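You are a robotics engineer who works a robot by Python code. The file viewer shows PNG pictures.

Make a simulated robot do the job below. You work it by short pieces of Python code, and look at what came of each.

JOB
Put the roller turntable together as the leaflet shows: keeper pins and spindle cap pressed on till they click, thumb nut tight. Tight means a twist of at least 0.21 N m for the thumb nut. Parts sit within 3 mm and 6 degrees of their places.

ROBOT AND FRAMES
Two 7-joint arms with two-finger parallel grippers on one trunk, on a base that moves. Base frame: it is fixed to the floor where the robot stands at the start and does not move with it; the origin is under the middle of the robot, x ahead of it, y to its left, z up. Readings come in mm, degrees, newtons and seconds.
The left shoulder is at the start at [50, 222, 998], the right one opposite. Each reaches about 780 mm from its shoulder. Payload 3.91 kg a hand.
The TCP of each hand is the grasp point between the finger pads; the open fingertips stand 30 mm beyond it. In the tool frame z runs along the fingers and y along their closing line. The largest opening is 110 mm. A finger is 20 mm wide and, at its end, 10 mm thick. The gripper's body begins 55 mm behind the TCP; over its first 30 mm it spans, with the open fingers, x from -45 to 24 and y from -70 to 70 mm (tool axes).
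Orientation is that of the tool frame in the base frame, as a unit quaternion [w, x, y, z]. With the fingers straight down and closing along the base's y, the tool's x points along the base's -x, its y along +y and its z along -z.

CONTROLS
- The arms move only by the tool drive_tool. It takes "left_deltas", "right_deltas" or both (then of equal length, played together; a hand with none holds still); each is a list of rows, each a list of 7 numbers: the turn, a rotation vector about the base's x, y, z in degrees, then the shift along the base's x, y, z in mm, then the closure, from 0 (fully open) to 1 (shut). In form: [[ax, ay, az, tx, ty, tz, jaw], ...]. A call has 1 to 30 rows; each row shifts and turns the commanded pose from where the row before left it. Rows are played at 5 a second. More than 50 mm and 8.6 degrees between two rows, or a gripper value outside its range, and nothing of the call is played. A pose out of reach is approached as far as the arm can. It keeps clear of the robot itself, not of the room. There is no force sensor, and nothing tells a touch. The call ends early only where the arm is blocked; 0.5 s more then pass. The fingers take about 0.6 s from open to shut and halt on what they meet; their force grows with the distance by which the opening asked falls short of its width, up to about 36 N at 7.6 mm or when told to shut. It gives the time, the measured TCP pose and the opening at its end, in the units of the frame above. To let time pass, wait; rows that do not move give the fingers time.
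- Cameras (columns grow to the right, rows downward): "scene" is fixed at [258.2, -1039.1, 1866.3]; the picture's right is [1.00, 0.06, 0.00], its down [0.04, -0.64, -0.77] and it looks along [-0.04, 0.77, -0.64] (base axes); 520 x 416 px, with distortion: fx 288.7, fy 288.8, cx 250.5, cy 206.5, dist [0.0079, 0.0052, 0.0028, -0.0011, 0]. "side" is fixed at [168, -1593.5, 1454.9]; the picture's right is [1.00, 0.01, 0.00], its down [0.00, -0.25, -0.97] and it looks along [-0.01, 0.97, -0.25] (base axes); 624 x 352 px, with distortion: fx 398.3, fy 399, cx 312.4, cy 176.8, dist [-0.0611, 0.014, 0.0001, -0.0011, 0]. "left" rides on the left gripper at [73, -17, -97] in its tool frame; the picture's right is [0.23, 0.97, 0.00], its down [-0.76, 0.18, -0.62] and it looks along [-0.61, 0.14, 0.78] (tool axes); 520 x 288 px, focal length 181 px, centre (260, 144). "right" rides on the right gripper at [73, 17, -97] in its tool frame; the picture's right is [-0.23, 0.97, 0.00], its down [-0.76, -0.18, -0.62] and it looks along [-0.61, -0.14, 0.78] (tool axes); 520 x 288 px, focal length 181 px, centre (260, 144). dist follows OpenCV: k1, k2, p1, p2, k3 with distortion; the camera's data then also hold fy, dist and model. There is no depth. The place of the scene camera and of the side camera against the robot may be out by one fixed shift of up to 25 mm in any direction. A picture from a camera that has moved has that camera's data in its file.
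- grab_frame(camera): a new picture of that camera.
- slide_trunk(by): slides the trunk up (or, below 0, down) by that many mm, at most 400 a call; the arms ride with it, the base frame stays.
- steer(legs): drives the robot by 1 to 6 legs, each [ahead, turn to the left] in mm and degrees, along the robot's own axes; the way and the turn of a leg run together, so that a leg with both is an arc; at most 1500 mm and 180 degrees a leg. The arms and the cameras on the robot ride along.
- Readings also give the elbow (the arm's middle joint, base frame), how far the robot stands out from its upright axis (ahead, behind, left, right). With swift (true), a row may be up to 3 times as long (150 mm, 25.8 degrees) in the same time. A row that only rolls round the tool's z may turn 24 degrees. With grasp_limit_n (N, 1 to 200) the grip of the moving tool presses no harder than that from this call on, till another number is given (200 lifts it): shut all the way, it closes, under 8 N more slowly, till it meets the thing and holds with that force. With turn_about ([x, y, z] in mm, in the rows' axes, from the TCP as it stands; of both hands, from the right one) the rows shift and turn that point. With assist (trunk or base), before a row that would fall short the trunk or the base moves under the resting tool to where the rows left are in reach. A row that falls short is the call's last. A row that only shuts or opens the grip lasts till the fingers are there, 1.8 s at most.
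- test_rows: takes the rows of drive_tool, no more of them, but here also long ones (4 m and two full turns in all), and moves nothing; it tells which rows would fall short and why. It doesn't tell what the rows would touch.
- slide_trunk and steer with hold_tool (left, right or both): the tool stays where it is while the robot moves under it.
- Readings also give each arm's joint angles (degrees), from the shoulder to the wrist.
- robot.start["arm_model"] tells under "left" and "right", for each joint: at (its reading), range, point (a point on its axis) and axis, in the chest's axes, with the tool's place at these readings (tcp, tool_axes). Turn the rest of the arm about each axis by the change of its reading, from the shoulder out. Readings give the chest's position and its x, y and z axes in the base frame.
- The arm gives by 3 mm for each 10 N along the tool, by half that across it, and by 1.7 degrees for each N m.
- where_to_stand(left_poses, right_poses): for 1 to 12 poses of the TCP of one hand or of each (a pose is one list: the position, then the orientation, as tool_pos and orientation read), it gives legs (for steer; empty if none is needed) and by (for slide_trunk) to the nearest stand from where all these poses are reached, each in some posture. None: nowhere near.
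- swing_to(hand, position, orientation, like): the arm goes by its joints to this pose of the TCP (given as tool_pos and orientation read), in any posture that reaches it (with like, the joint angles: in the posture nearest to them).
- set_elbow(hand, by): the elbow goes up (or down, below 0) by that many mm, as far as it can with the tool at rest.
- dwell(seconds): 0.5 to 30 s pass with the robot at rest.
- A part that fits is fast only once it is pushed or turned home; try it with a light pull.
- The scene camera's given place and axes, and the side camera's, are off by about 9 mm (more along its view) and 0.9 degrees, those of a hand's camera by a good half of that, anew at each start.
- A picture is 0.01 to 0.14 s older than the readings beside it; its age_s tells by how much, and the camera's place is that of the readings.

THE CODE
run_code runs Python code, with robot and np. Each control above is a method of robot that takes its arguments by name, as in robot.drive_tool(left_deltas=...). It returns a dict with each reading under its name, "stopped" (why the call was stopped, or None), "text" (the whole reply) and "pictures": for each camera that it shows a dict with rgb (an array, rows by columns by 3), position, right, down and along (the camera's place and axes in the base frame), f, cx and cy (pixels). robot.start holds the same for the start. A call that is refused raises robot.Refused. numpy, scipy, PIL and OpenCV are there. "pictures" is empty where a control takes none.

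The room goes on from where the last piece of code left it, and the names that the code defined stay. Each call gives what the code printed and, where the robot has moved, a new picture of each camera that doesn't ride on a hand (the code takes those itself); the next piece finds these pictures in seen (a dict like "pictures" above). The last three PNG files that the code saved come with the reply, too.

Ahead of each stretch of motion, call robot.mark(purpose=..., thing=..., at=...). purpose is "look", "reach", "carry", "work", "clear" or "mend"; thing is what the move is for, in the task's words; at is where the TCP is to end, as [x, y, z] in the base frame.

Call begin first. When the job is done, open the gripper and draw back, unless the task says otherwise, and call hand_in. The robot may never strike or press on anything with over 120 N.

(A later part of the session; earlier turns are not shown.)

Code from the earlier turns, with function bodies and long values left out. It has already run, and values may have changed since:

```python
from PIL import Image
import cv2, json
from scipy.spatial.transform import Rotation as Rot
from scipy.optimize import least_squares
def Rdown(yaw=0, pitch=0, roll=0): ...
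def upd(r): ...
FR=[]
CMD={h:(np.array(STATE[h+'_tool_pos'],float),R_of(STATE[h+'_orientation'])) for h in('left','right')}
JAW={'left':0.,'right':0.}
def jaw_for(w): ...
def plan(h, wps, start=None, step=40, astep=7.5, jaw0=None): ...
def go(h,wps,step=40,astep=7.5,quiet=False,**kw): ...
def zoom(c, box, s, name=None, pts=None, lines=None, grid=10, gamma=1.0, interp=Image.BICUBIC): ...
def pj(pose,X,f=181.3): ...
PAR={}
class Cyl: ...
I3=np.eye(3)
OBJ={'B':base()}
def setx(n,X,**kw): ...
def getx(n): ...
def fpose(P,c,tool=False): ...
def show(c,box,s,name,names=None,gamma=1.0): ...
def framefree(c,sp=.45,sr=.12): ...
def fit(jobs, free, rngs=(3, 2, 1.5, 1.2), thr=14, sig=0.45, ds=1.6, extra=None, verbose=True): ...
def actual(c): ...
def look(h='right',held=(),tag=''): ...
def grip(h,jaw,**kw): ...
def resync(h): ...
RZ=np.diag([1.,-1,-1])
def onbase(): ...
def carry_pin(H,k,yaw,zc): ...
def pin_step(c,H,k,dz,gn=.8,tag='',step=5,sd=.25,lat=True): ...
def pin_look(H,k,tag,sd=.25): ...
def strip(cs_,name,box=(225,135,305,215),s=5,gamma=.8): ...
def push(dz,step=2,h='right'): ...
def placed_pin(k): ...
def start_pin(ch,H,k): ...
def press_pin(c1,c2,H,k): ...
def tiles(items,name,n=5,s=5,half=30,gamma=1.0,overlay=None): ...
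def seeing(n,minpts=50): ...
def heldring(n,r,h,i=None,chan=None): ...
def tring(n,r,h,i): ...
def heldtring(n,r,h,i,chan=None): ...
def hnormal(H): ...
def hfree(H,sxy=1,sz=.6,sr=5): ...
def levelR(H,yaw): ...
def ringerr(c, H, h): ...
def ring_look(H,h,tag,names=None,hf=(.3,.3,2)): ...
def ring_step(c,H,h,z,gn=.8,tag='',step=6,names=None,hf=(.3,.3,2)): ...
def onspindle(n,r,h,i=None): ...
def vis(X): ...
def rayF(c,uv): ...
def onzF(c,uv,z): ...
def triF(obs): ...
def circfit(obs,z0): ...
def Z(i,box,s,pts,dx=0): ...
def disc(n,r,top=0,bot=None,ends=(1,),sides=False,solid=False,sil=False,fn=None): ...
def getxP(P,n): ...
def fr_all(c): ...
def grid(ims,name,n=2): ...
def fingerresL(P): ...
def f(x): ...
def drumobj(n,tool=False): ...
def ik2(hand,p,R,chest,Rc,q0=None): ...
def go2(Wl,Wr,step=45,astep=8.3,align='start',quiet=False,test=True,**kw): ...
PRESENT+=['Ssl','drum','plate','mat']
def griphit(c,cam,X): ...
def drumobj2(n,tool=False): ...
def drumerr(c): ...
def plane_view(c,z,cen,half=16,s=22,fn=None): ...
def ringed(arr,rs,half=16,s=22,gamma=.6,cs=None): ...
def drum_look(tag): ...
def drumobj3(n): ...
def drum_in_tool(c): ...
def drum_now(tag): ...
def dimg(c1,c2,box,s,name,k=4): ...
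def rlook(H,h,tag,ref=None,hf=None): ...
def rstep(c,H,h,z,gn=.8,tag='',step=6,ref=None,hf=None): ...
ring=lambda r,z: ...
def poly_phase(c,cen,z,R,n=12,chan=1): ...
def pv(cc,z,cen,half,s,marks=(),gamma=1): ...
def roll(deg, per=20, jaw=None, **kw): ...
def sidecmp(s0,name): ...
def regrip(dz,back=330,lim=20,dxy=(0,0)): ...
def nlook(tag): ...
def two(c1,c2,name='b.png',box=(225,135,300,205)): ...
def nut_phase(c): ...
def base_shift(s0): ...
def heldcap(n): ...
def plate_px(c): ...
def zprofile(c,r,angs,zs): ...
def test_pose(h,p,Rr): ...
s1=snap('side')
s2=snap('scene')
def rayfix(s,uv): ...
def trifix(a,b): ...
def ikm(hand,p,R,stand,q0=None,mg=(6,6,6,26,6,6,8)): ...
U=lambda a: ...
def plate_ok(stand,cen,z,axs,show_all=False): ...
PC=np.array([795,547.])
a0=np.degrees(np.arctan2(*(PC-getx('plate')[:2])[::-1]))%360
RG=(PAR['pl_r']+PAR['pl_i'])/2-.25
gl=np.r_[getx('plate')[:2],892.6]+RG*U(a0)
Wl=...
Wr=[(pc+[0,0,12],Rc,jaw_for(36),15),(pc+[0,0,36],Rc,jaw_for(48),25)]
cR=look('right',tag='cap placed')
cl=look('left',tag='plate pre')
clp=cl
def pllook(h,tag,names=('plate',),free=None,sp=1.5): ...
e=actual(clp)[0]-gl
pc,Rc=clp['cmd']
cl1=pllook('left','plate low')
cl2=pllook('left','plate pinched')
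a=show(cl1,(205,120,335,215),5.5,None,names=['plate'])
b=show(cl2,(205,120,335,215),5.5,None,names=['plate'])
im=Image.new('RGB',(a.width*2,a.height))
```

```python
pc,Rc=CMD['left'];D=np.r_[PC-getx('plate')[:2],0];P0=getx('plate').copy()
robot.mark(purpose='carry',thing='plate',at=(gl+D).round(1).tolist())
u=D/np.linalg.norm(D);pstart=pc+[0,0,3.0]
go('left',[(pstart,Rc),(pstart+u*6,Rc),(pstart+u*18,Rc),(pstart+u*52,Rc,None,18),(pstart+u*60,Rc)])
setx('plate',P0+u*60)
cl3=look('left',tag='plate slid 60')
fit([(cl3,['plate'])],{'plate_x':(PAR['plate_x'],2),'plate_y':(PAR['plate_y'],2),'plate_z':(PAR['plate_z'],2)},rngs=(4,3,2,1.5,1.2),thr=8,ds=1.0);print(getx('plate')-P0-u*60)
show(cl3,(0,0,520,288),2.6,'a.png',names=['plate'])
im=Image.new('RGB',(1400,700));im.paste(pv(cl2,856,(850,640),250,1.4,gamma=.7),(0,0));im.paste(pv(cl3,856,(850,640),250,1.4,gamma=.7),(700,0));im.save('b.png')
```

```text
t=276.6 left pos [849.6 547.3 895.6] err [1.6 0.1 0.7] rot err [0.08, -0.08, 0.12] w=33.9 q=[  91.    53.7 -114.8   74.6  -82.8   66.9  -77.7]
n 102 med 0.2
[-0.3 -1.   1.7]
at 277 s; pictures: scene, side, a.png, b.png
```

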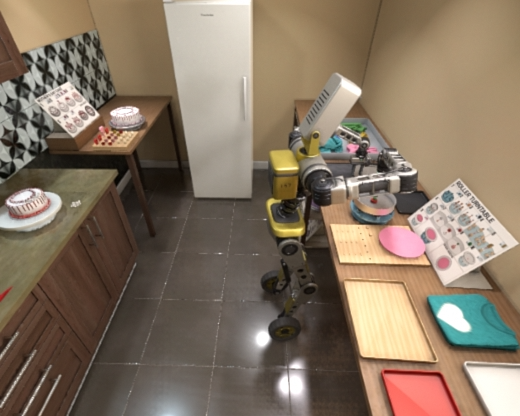

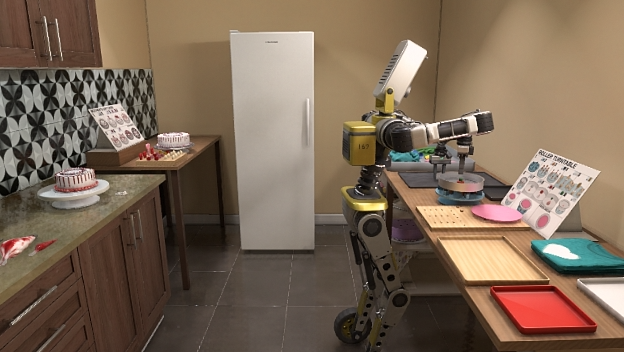

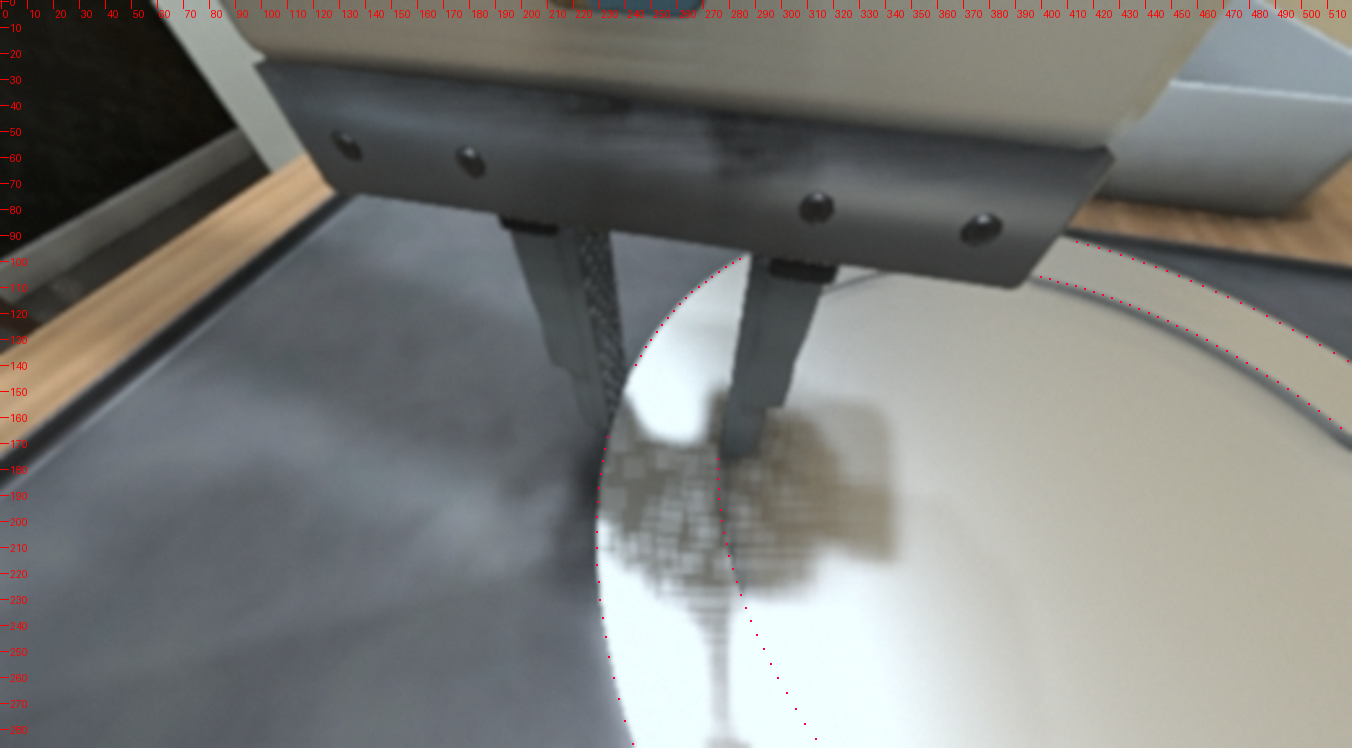

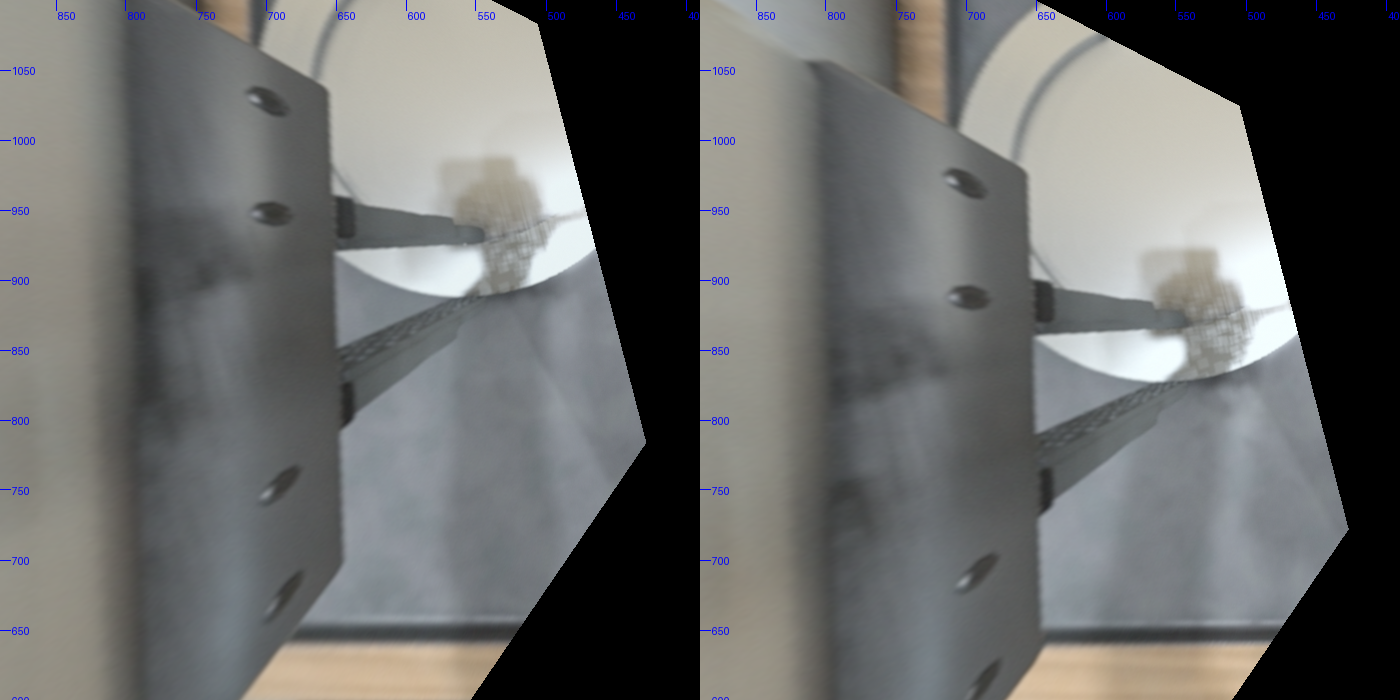

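```python
L_=np.linalg.norm(D)
go('left',[(pstart+u*70,Rc),(pstart+u*(L_-10),Rc,None,26),(pstart+u*L_-[0,0,.8],Rc)])
setx('plate',np.r_[PC,866.6])
cl4=look('left',tag='plate slid')
fit([(cl4,['plate'])],{**framefree(cl4,.8,.15),'plate_x':(PAR['plate_x'],3),'plate_y':(PAR['plate_y'],3)},rngs=(4,3,2,1.5,1.2),thr=8,ds=1.0);print(getx('plate'),actual(cl4)[0])
show(cl4,(0,0,520,288),2.6,'a.png',names=['plate'])
```

```text
t=278.6 left pos [678.1 543.5 895.4] err [2.2 0.3 1.3] rot err [0.01, -0.49, 0.12] w=33.9 q=[  96.6   86.6 -120.   114.4 -100.    68.3  -67.2]
n 98 med 0.19
[795.3 546.6 866.6] [677.7 543.9 894.5]
at 279 s; pictures: scene, side, a.png
```

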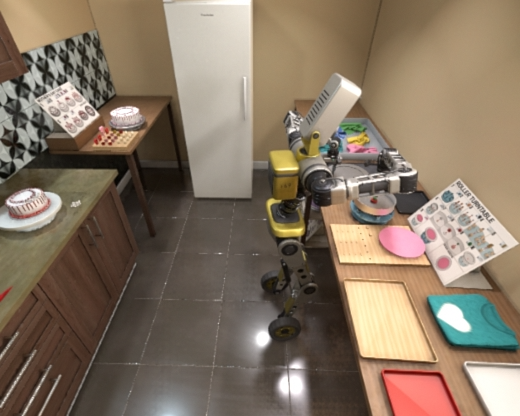

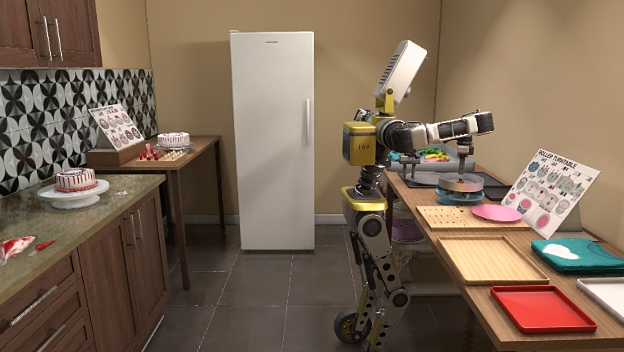

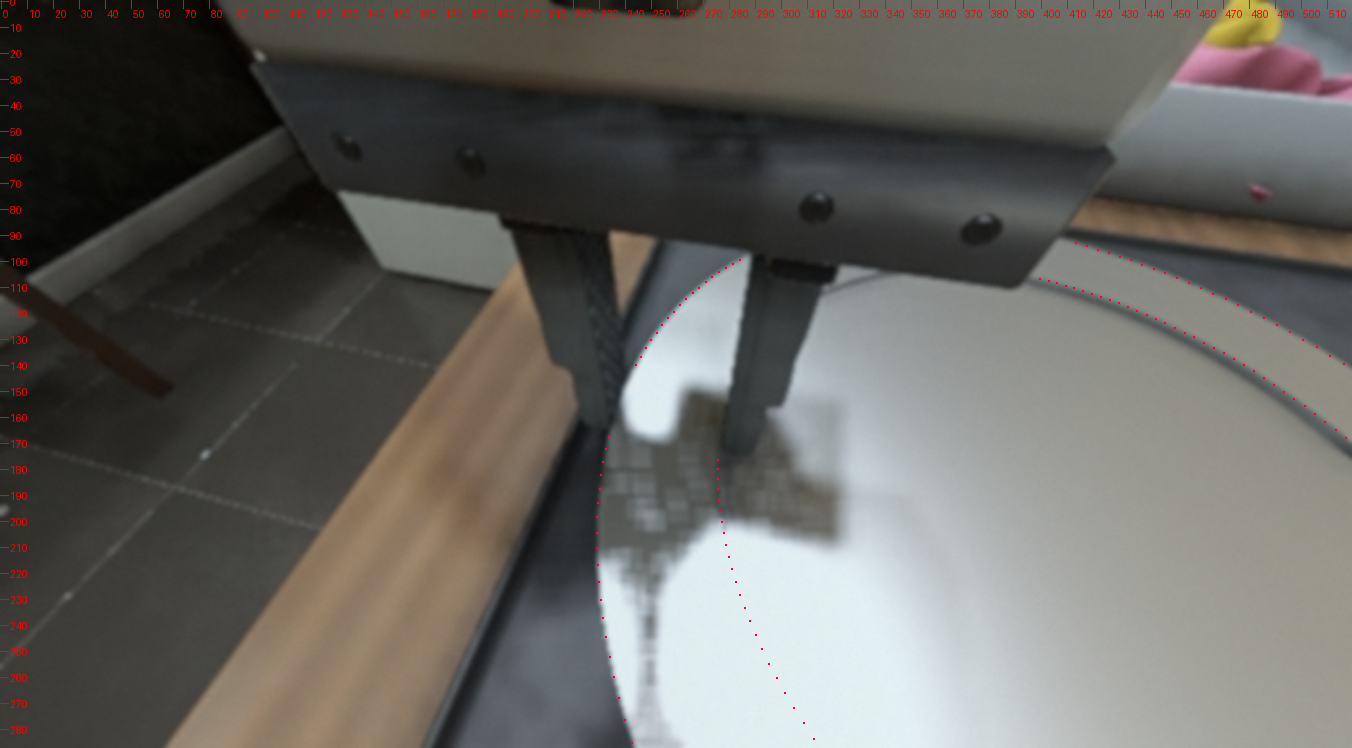

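```python
def rayF(c,uv):
    ps=fpose(PAR,c);cam=np.array(c['position'],float)
    al,ri,dn=[np.array(c[k]) for k in('along','right','down')]
    X=cam+200*(al-ri*(uv[0]-259.5)/181-dn*(uv[1]-143.5)/181)
    s=least_squares(lambda q:pj(ps,(X+q[0]*ri+q[1]*dn)[None])[0]-uv,[0,0]);X=X+s.x[0]*ri+s.x[1]*dn
    return cam,(X-cam)/np.linalg.norm(X-cam)
rays=[rayF(cl4,(460,33)),rayF(cl4,(515,38.5)),rayF(cl3,(460,31)),rayF(FR[101],(60,125)),rayF(FR[101],(84,117)),rayfix(s2,(350,152.3)),rayfix(s1,(420,162))]
for o,d in rays: print(o,[ (y,round(o[2]+d[2]/d[1]*(y-o[1]))) for y in(720,740,760)],round(o[0]+d[0]/d[1]*(740-o[1])))
zoom(cl4,(400,0,520,110),8,'a.png')
```

```text
[695.8 471.5 991.9] [(720, 918), (740, 912), (760, 906)] 864
[695.8 471.5 991.9] [(720, 918), (740, 912), (760, 906)] 917
[867.4 474.6 992.4] [(720, 921), (740, 916), (760, 910)] 1032
[ 730.8  125.2 1009.7] [(720, 922), (740, 919), (760, 916)] 1053
[ 730.8  125.2 1009.7] [(720, 911), (740, 908), (760, 905)] 1111
[  258.2 -1039.1  1866.3] [(720, 903), (740, 892), (760, 881)] 836
[  168.  -1593.5  1454.9] [(720, 938), (740, 934), (760, 929)] 799
at 279 s; pictures: a.png
```

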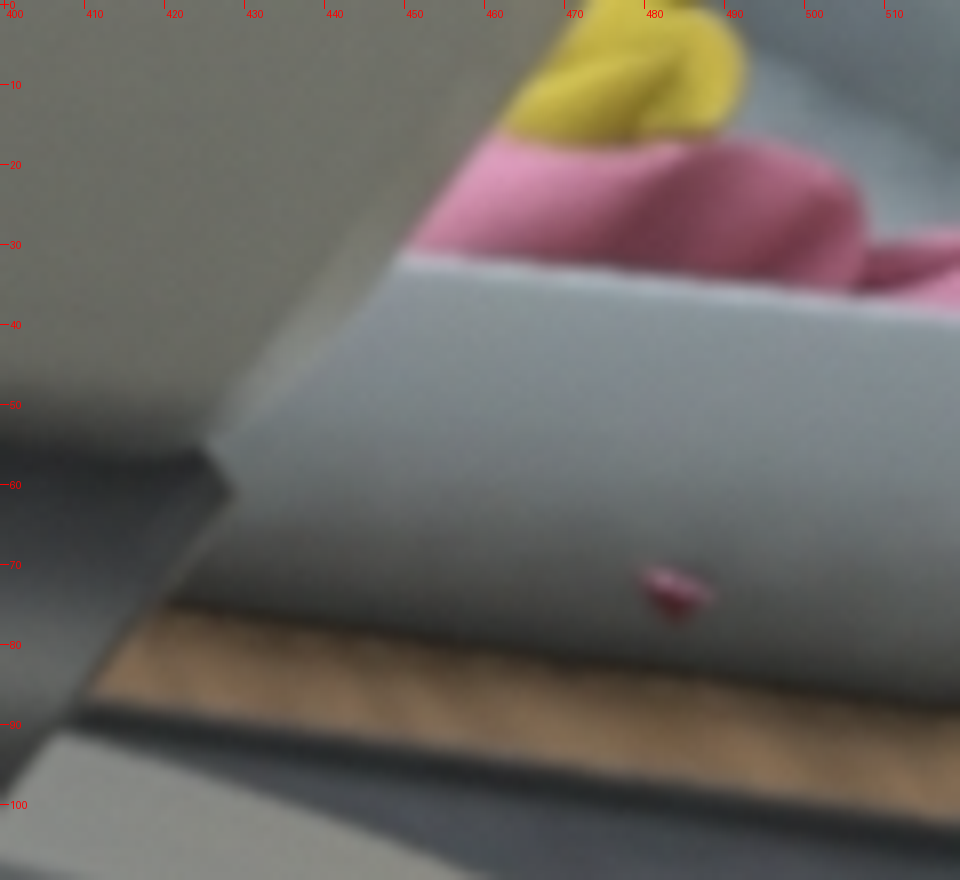

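```python
pc,Rc=CMD['left']
robot.mark(purpose='clear',thing='plate',at=(pc+[2,0,30]).round(1).tolist())
go('left',[(pc+[1.2,0,0],Rc,jaw_for(46)),(None,None,None),(pc+[2,0,30],Rc,jaw_for(48),16)],quiet=True)
AX=100.
gR=np.r_[getx('plate')[:2],893.4]-RG*U(AX);gL=np.r_[getx('plate')[:2],893.4]+RG*U(AX)
robot.mark(purpose='reach',thing='plate',at=gR.round(1).tolist())
r=upd(robot.steer(legs=[[8,22]],hold_tool='left'));print(r['text'])
```

```text
time: 284.1
left_tool_pos: [679.8, 542.1, 925.9]
left_orientation: [0.002, 0.717, -0.698, -0.003]
left_grip_width: 47.8
left_joint angles: [97.9, 49.7, -116.3, 99.1, -88.0, 69.5, -70.8]
left_elbow: [419.9, 605.9, 1217.0]
right_tool_pos: [780.1, 323.9, 1024.0]
right_orientation: [-0.001, -0.002, 1.0, -0.001]
right_grip_width: 47.7
right_joint angles: [103.1, 10.6, -103.4, 89.0, -76.5, 79.6, -74.3]
right_elbow: [840.1, 47.8, 1260.4]
trunk travel left (down, up): [-440.0, 42.0]
robot x, y, heading: [417.2, 100.1, 30.1]
stands out: [511.0, 293.0, 509.0, 318.0]
chest position: [415.5, 97.8, 1197.5]
chest axes: [[0.8652, 0.5014, 0.0], [-0.5014, 0.8652, 0.0], [0.0, 0.0, 1.0]]
at 284 s; pictures: scene, side
```

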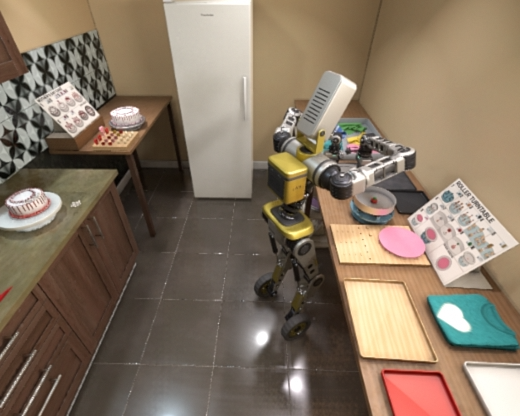

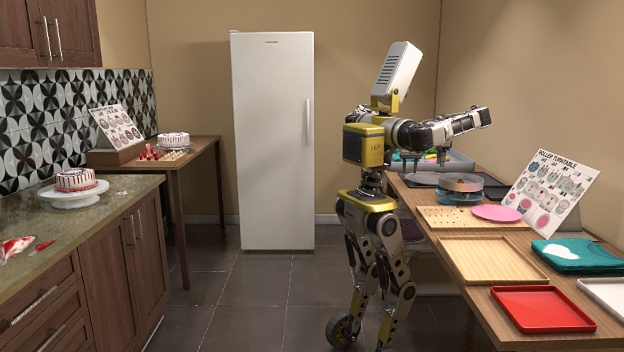

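```python
resync('left'); resync('right'); print(CMD['left'][0],CMD['right'][0])
RR=Rdown(AX-90);RL=Rdown(AX+90)
def bez(P,R0,R1,n,j0,j1,step=49.5):
    P=[np.array(p,float) for p in P];rv=(R1*R0.inv()).as_rotvec();t=np.linspace(0,1,60)[:,None];Q=P
    Q=[np.repeat(p[None],60,0) for p in P]
    while len(Q)>1: Q=[(1-t)*a+t*b for a,b in zip(Q[:-1],Q[1:])]
    pts=Q[0];s=np.r_[0,np.cumsum(np.linalg.norm(np.diff(pts,axis=0),axis=1))];W=[]
    for i in range(1,n+1):
        f=i/n;W.append((np.array([np.interp(f*s[-1],s,pts[:,k]) for k in range(3)]),Rot.from_rotvec(rv*f)*R0,j0+(j1-j0)*f,step))
    return W
pl_,Rl=CMD['left'];pr_,Rr=CMD['right']
Wl=bez([pl_,np.r_[695,640,935],gL+[0,0,25]],Rl,RL,12,JAW['left'],jaw_for(48))+[(gL+[0,0,13],RL)]
Wr=bez([pr_,np.r_[gR[:2],1015],gR+[0,0,25]],Rr,RR,12,JAW['right'],jaw_for(48))+[(gR+[0,0,13],RR)]
rl,_,_=plan('left',Wl+[(gL-[0,0,3],RL)],astep=8.5);rr,_,_=plan('right',Wr+[(gR-[0,0,3],RR)],astep=8.5);print(len(rl),len(rr),robot.test_rows(left_deltas=rl,right_deltas=rr)['text'])
```

```text
[679.8 542.1 925.9] [ 780.1  323.9 1024. ]
14 14 every row is in reach
at 284 s; pictures: scene, side
```

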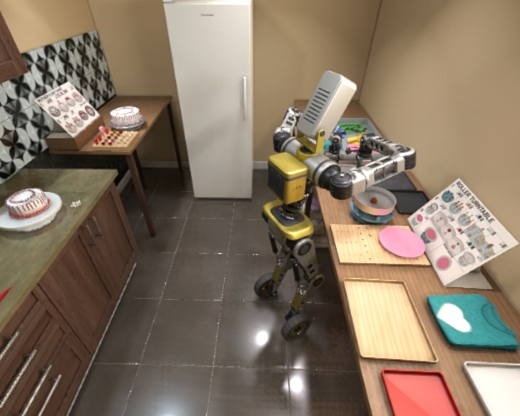

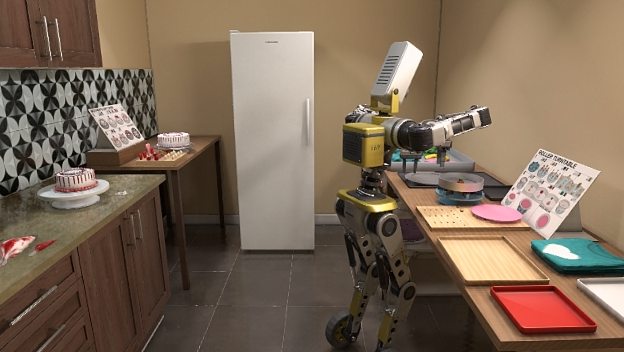

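```python
go2(Wl,Wr,astep=8.5)
cRp=look('right',tag='plate pre');cLp=look('left',tag='plate pre')
fr={**framefree(cRp,1.,.15),**framefree(cLp,1.2,.15),'plate_x':(PAR['plate_x'],2),'plate_y':(PAR['plate_y'],2)}
fit([(cRp,['plate']),(cLp,['plate'])],fr,rngs=(4,3,2,1.5,1.2),thr=8,ds=1.0);print(getx('plate'))
gR=np.r_[getx('plate')[:2],893.4]-RG*U(AX);gL=np.r_[getx('plate')[:2],893.4]+RG*U(AX)
for c,g_,R_ in((cRp,gR,RR),(cLp,gL,RL)): print(actual(c)[0]-g_,actual(c)[0]-c['cmd'][0],np.degrees((actual(c)[1]*R_.inv()).as_rotvec()).round(2).tolist())
show(cRp,(0,0,520,288),2.6,'a.png',names=['plate']);show(cLp,(0,0,520,288),2.6,'b.png',names=['plate'])
```

```text
t=287.2 left pos [774.1 664.  905.7] err [-0.7  0.8 -0.7] rot [0.11, 0.01, 0.1] w=47.8 q=[  88.2   29.  -113.6   43.8  -73.    72.    -7.6]
t=287.2 right pos [815.  430.2 904.9] err [-0.9  0.2 -1.5] rot [-0.22, -0.13, -0.13] w=47.7 q=[  84.6  -14.9 -107.3   39.5  -81.1   76.1 -105.7]
n 276 med 0.1
[794.6 545.4 866.6]
[ 0.1  1.1 12.1] [-0.7 -0.1 -0.9] [-0.18, -0.12, -0.05]
[-0.1  2.9 11.4] [-0.9  1.8 -1.6] [0.08, -0.07, -0.06]
at 287 s; pictures: scene, side, a.png, b.png
```

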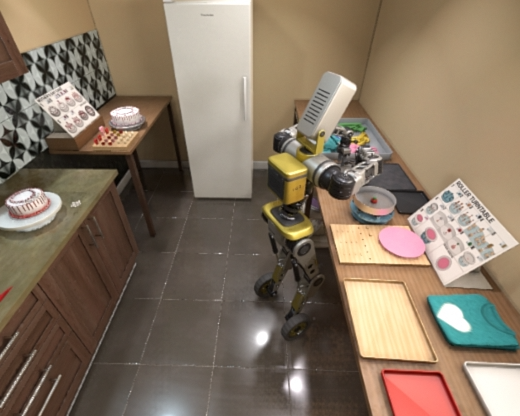

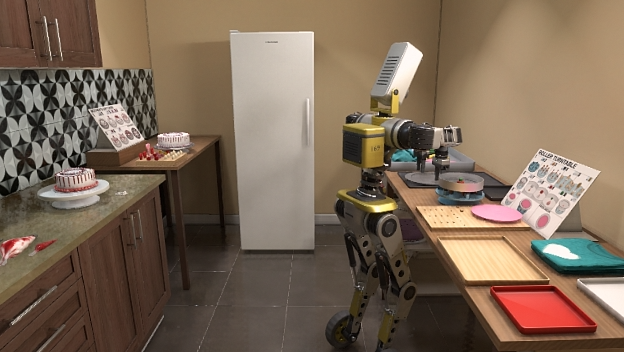

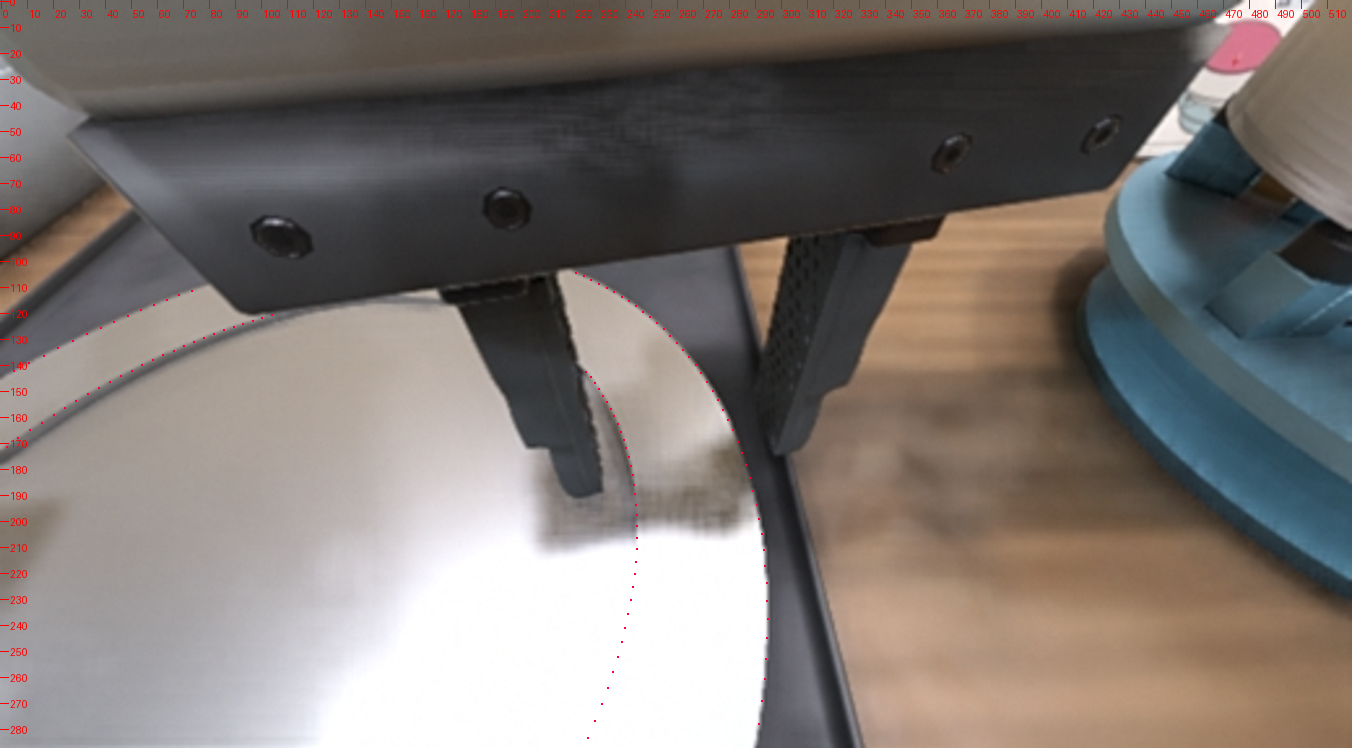

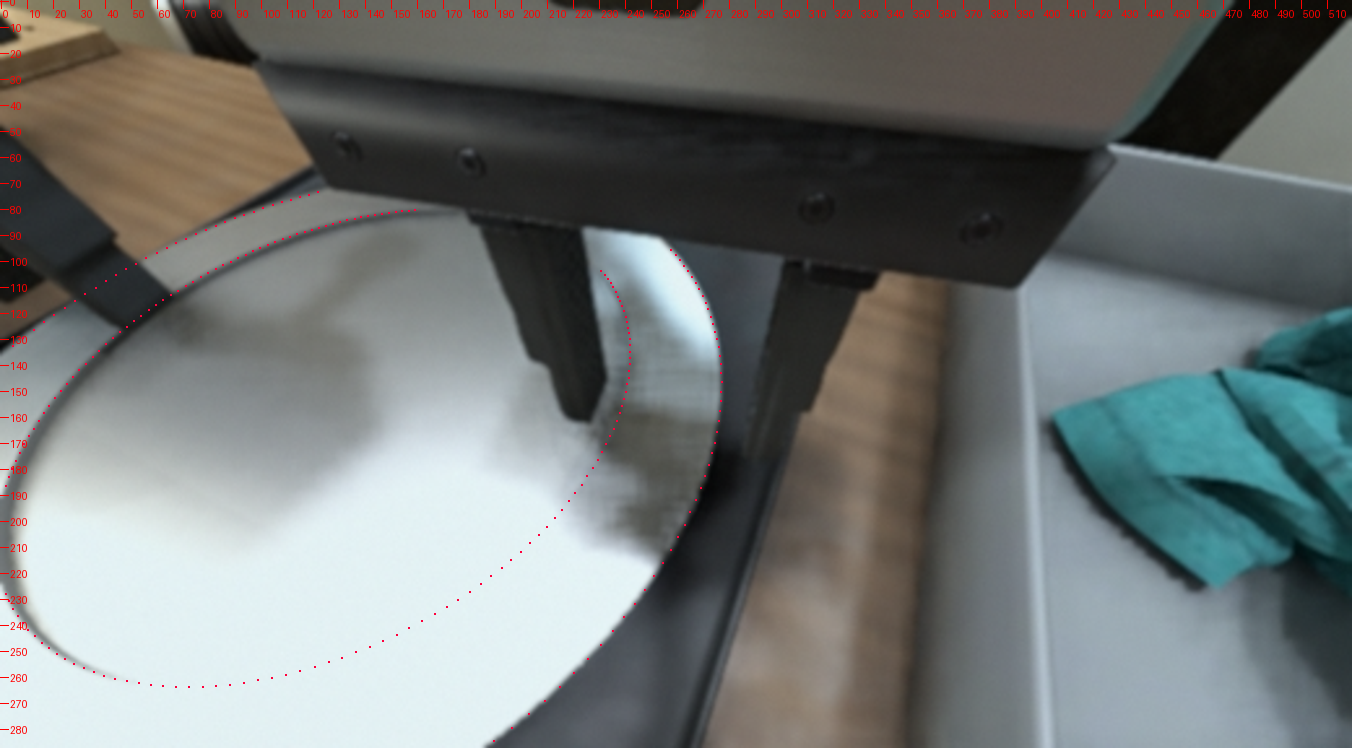

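```python
eR=actual(cRp)[0]-gR;eL=actual(cLp)[0]-gL
go2([(cLp['cmd'][0]-eL*[.8,.8,1]-[0,0,1.1],RL,jaw_for(42),5)],[(cRp['cmd'][0]-eR*[.8,.8,1]-[0,0,1.1],RR,jaw_for(42),5)])
def both(tag,names=('plate',),free=None,ex=()):
    cr_=look('right',tag=tag);cl_=look('left',tag=tag)
    fit([(cr_,list(names)+list(ex)),(cl_,list(names))],{**framefree(cr_,1.,.15),**framefree(cl_,1.2,.15),**(free or {})},rngs=(3,2,1.5,1.2),thr=8,ds=1.0,verbose=False)
    for c in(cr_,cl_):
        pa,Ra=actual(c);print('  ',c['hand'],tag,'act',pa.round(2).tolist(),'act-cmd',(pa-c['cmd'][0]).round(2).tolist(),'rot',np.degrees((Ra*c['cmd'][1].inv()).as_rotvec()).round(2).tolist(),'w',c['w'])
    return cr_,cl_
cR1,cL1=both('plate low');print(actual(cR1)[0]-gR,actual(cL1)[0]-gL)
def pair(cr_,cl_,name,names,box=(195,115,325,215),s=5.5,gamma=1.):
    a=show(cr_,box,s,None,names=names,gamma=gamma);b=show(cl_,box,s,None,names=names,gamma=gamma);im=Image.new('RGB',(a.width*2,a.height));im.paste(a,(0,0));im.paste(b,(a.width,0));im.save(name)
pair(cR1,cL1,'a.png',['plate'])
```

```text
t=288.7 left pos [774.9 660.3 893.9] err [ 0.  -0.5  0. ] rot [0.12, -0.1, -0.02] w=42.4 q=[  86.9   28.4 -113.5   43.3  -73.2   70.9   -7.5]
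t=288.7 right pos [817.6 430.1 894.8] err [1.8 1.  1.6] rot [0.1, 0.12, 0.1] w=41.8 q=[  83.2  -15.  -107.6   38.6  -81.5   75.  -106.4]
   right plate low act [816.02, 428.67, 894.1] act-cmd [0.2, -0.46, 0.87] rot [0.1, 0.21, 0.07] w 41.8
   left plate low act [774.54, 661.24, 893.64] act-cmd [-0.34, 0.39, -0.23] rot [0.11, -0.17, -0.07] w 42.4
[ 0.9 -0.2  0.7] [ 0.5 -0.8  0.2]
at 289 s; pictures: scene, side, a.png
```

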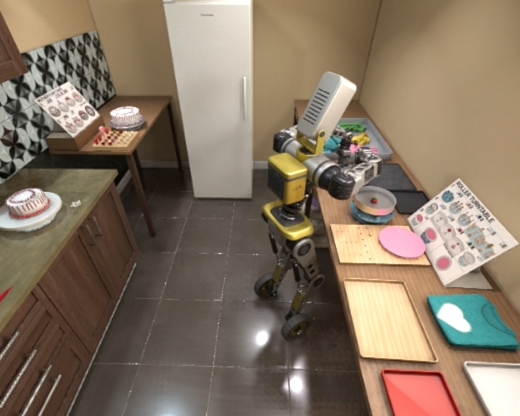

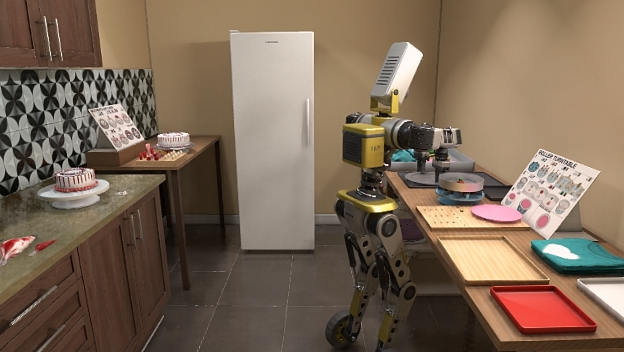

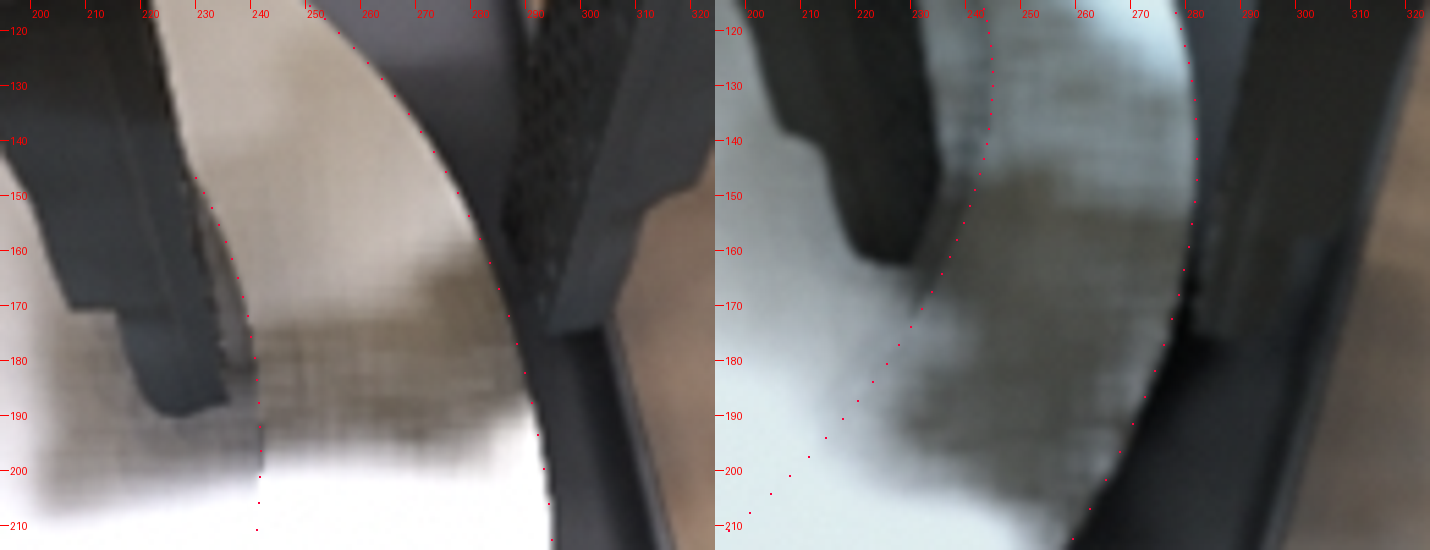

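```python
pl_,_=CMD['left'];pr_,_=CMD['right']
go2([(pl_+[0,.3,-.5],RL,jaw_for(39)),(None,None,1.)],[(pr_+[0,0,0],RR,jaw_for(39)),(None,None,1.)],grasp_limit_n=200)
cR2,cL2=both('plate pinched',free={'plate_x':(PAR['plate_x'],1),'plate_y':(PAR['plate_y'],1)});print(getx('plate'));Ppick=getx('plate').copy()
robot.mark(purpose='carry',thing='plate',at=(np.r_[832.9,170.1,1002]-RG*U(AX)).round(1).tolist())
def move2(ds,dl=(0,0,0),dr=(0,0,0),**kw):
    # the same shifts for both hands, one row each; dl, dr are added to the first row
    pl_,Rl=CMD['left'];pr_,Rr=CMD['right'];S=np.cumsum(np.array(ds,float),0)
    return go2([(pl_+s+dl,Rl,None,49.9) for s in S],[(pr_+s+dr,Rr,None,49.9) for s in S],**kw)
move2([[0,0,2],[0,0,3],[0,0,4],[0,0,4],[0,0,2]],dr=(0,0,.5))
def relpose(c,n='plate'):
    # the plate in the tool's frame
    for k in(n+'_rx',n+'_ry'): PAR.setdefault(k,0.)
    pa,Ra=actual(c);return Ra.inv().apply(getx(n)-pa).round(2).tolist()
setx('plate',Ppick);print('rel before',relpose(cR2),relpose(cL2))
setx('plate',Ppick+[0,0,12])
cR3,cL3=both('plate lifted',free={'plate_x':(PAR['plate_x'],2),'plate_y':(PAR['plate_y'],2),'plate_z':(PAR['plate_z'],3)},ex=('B','drum'));print(getx('plate'),'rel',relpose(cR3),relpose(cL3))
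pair(cR2,cL2,'a.png',['plate']);pair(cR3,cL3,'b.png',['plate'])
```

```text
t=289.5 left pos [775.5 660.7 894.7] err [ 0.6 -0.4  1.3] rot [0.13, -0.22, -0.82] w=32.5 q=[  86.9   28.5 -113.5   43.3  -73.3   70.9   -8.3]
t=289.5 right pos [818.  430.4 894.9] err [2.2 1.3 1.7] rot [0.13, -0.22, -0.48] w=32.7 q=[  83.2  -15.1 -107.6   38.4  -81.5   75.  -105.9]
   right plate pinched act [816.18, 429.4, 894.53] act-cmd [0.37, 0.27, 1.31] rot [0.06, -0.08, -0.45] w 32.7
   left plate pinched act [775.14, 661.75, 894.45] act-cmd [0.26, 0.61, 1.08] rot [0.29, -0.18, -0.87] w 32.5
[794.9 545.3 866.6]
t=290.9 left pos [773.2 660.6 905.6] err [-1.7 -0.5 -2.8] rot [-0.0, -0.0, -0.82] w=32.3 q=[  88.3   29.5 -113.4   45.1  -73.4   72.    -7.6]
t=290.9 right pos [816.6 428.7 906.8] err [ 0.8 -0.4 -1.9] rot [-0.1, -0.12, -0.71] w=32.4 q=[  84.7  -14.5 -107.1   40.   -81.3   76.  -105. ]
rel before [1.76, 117.81, 28.01] [0.96, 118.22, 27.33]
   right plate lifted act [816.56, 429.14, 905.24] act-cmd [0.74, 0.01, -3.48] rot [-0.13, -0.07, -0.51] w 32.4
   left plate lifted act [773.87, 661.47, 904.7] act-cmd [-1.01, 0.32, -3.67] rot [-0.06, 0.02, -0.87] w 32.3
[794.9 544.9 877.4] rel [2.35, 117.83, 27.53] [2.23, 118.39, 27.39]
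at 291 s; pictures: scene, side, a.png, b.png
```

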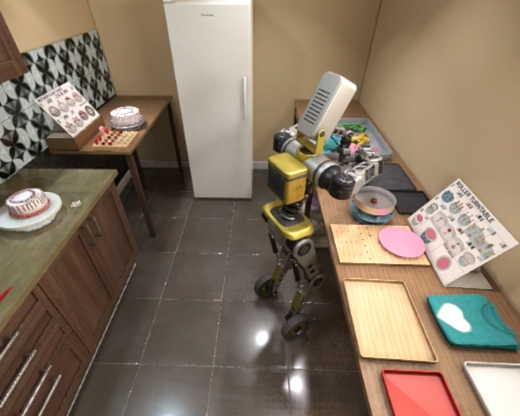

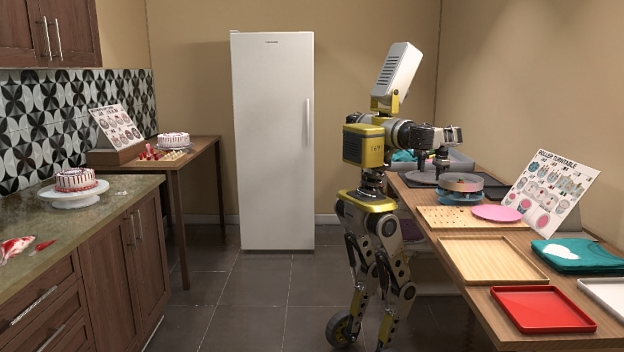

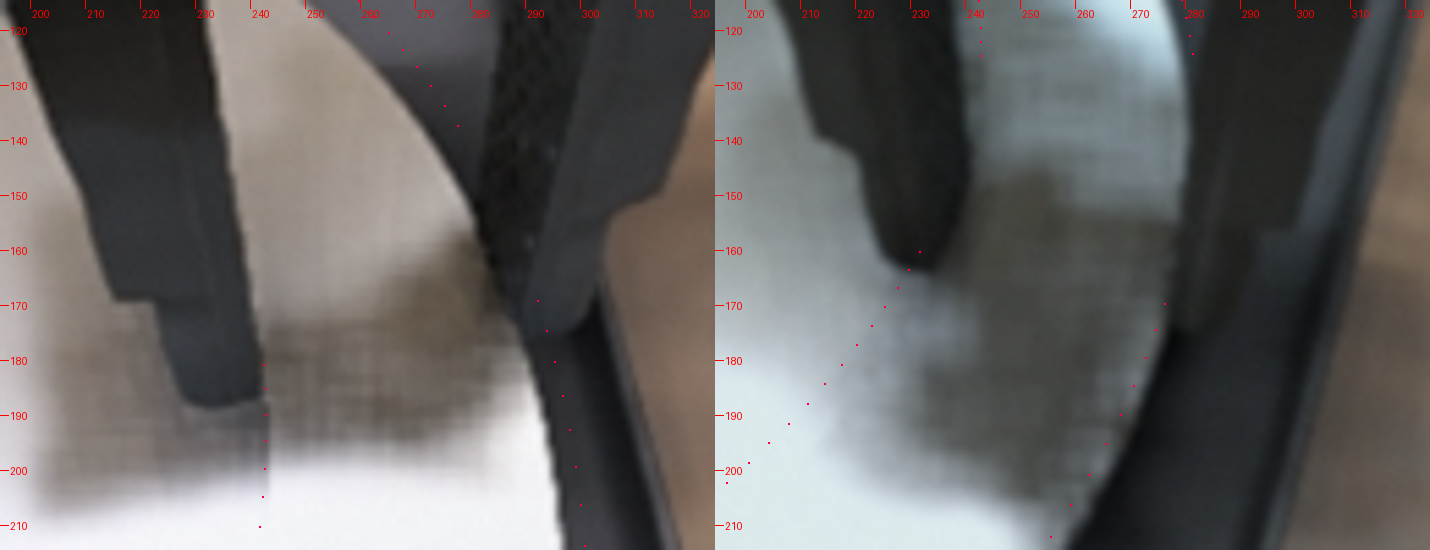

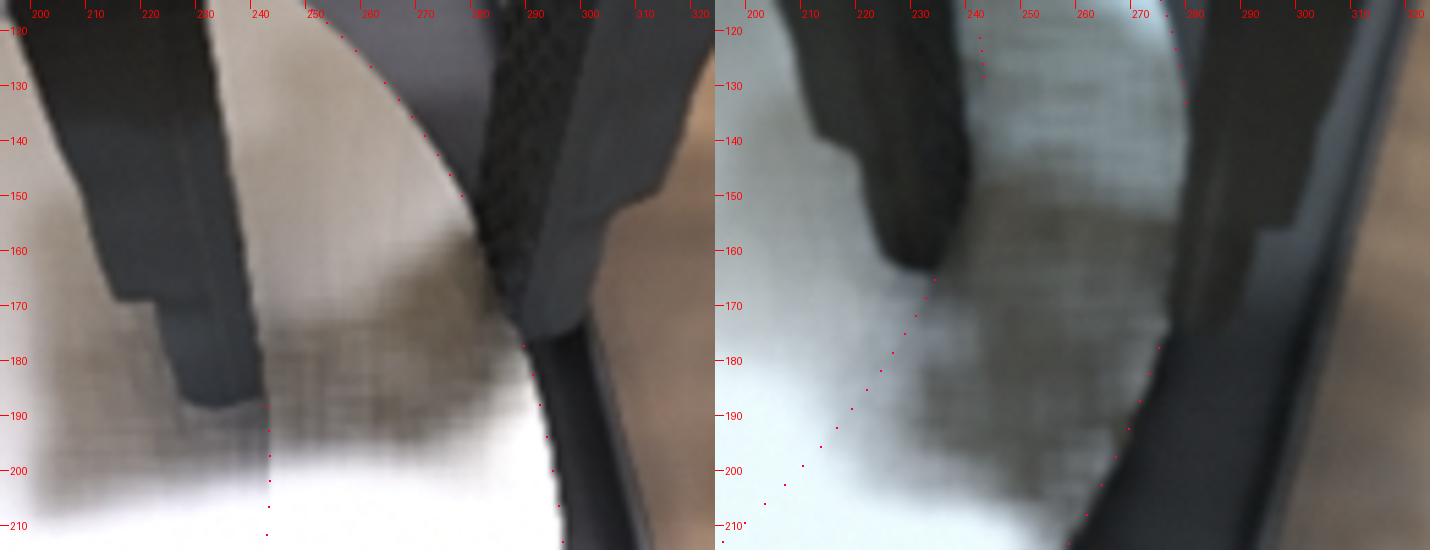

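```python
def plate_in_tool(c,init):
    # fit the held plate in this hand's own frame
    n='Hp'+c['hand'][0]
    if n not in OBJ:
        fr=lambda P,n=n:(getxP(P,n),cv2.Rodrigues(np.radians([P[n+'_rx'],P[n+'_ry'],0.]))[0]@RZ)
        OBJ[n]=[disc(n,'pl_r',0,'-pl_h',solid=True,fn=fr),disc(n,'pl_i',0,fn=fr)];setx(n,init);PAR[n+'_rx']=0.;PAR[n+'_ry']=0.
    c['held']=[n];c['objs']=[o for o in c['objs'] if o!='plate']
    fit([(c,[n])],{**hfree(n,1.,1.,.01),n+'_rx':(0,.3),n+'_ry':(0,.3)},rngs=(2,1.5,1.2),thr=8,ds=1.0,verbose=False)
    return getx(n).round(2).tolist(),round(PAR[n+'_rx'],2),round(PAR[n+'_ry'],2),c['w']
for c,i in((cR2,[2,117.8,27.8]),(cR3,None),(cL2,[1,118.3,27.4]),(cL3,None)): print(c['hand'],c['tag'],plate_in_tool(c,i))
upd(robot.dwell(seconds=2))
cR4=look('right',tag='plate waited');cL4=look('left',tag='plate waited')
for c in(cR4,cL4): print(c['hand'],c['tag'],plate_in_tool(c,None),c['tp'])
dimg(cR3,cR4,(0,90,330,288),4,'a.png');dimg(cL3,cL4,(0,60,330,288),4,'b.png')
```

```text
right plate pinched ([1.74, 117.79, 28.09], np.float64(0.04), np.float64(0.03), 32.7)
right plate lifted ([2.14, 117.74, 27.79], np.float64(-0.16), np.float64(-0.05), 32.4)
left plate pinched ([0.88, 118.17, 27.28], np.float64(-0.28), np.float64(-0.02), 32.5)
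left plate lifted ([1.47, 118.24, 27.67], np.float64(-0.15), np.float64(0.2), 32.3)
right plate waited ([2.24, 117.78, 27.73], np.float64(-0.13), np.float64(-0.05), 32.4) [816.7 428.7 906.7]
left plate waited ([1.49, 118.27, 27.71], np.float64(-0.16), np.float64(0.19), 32.3) [773.2 660.5 905.5]
at 293 s; pictures: scene, side, a.png, b.png
```

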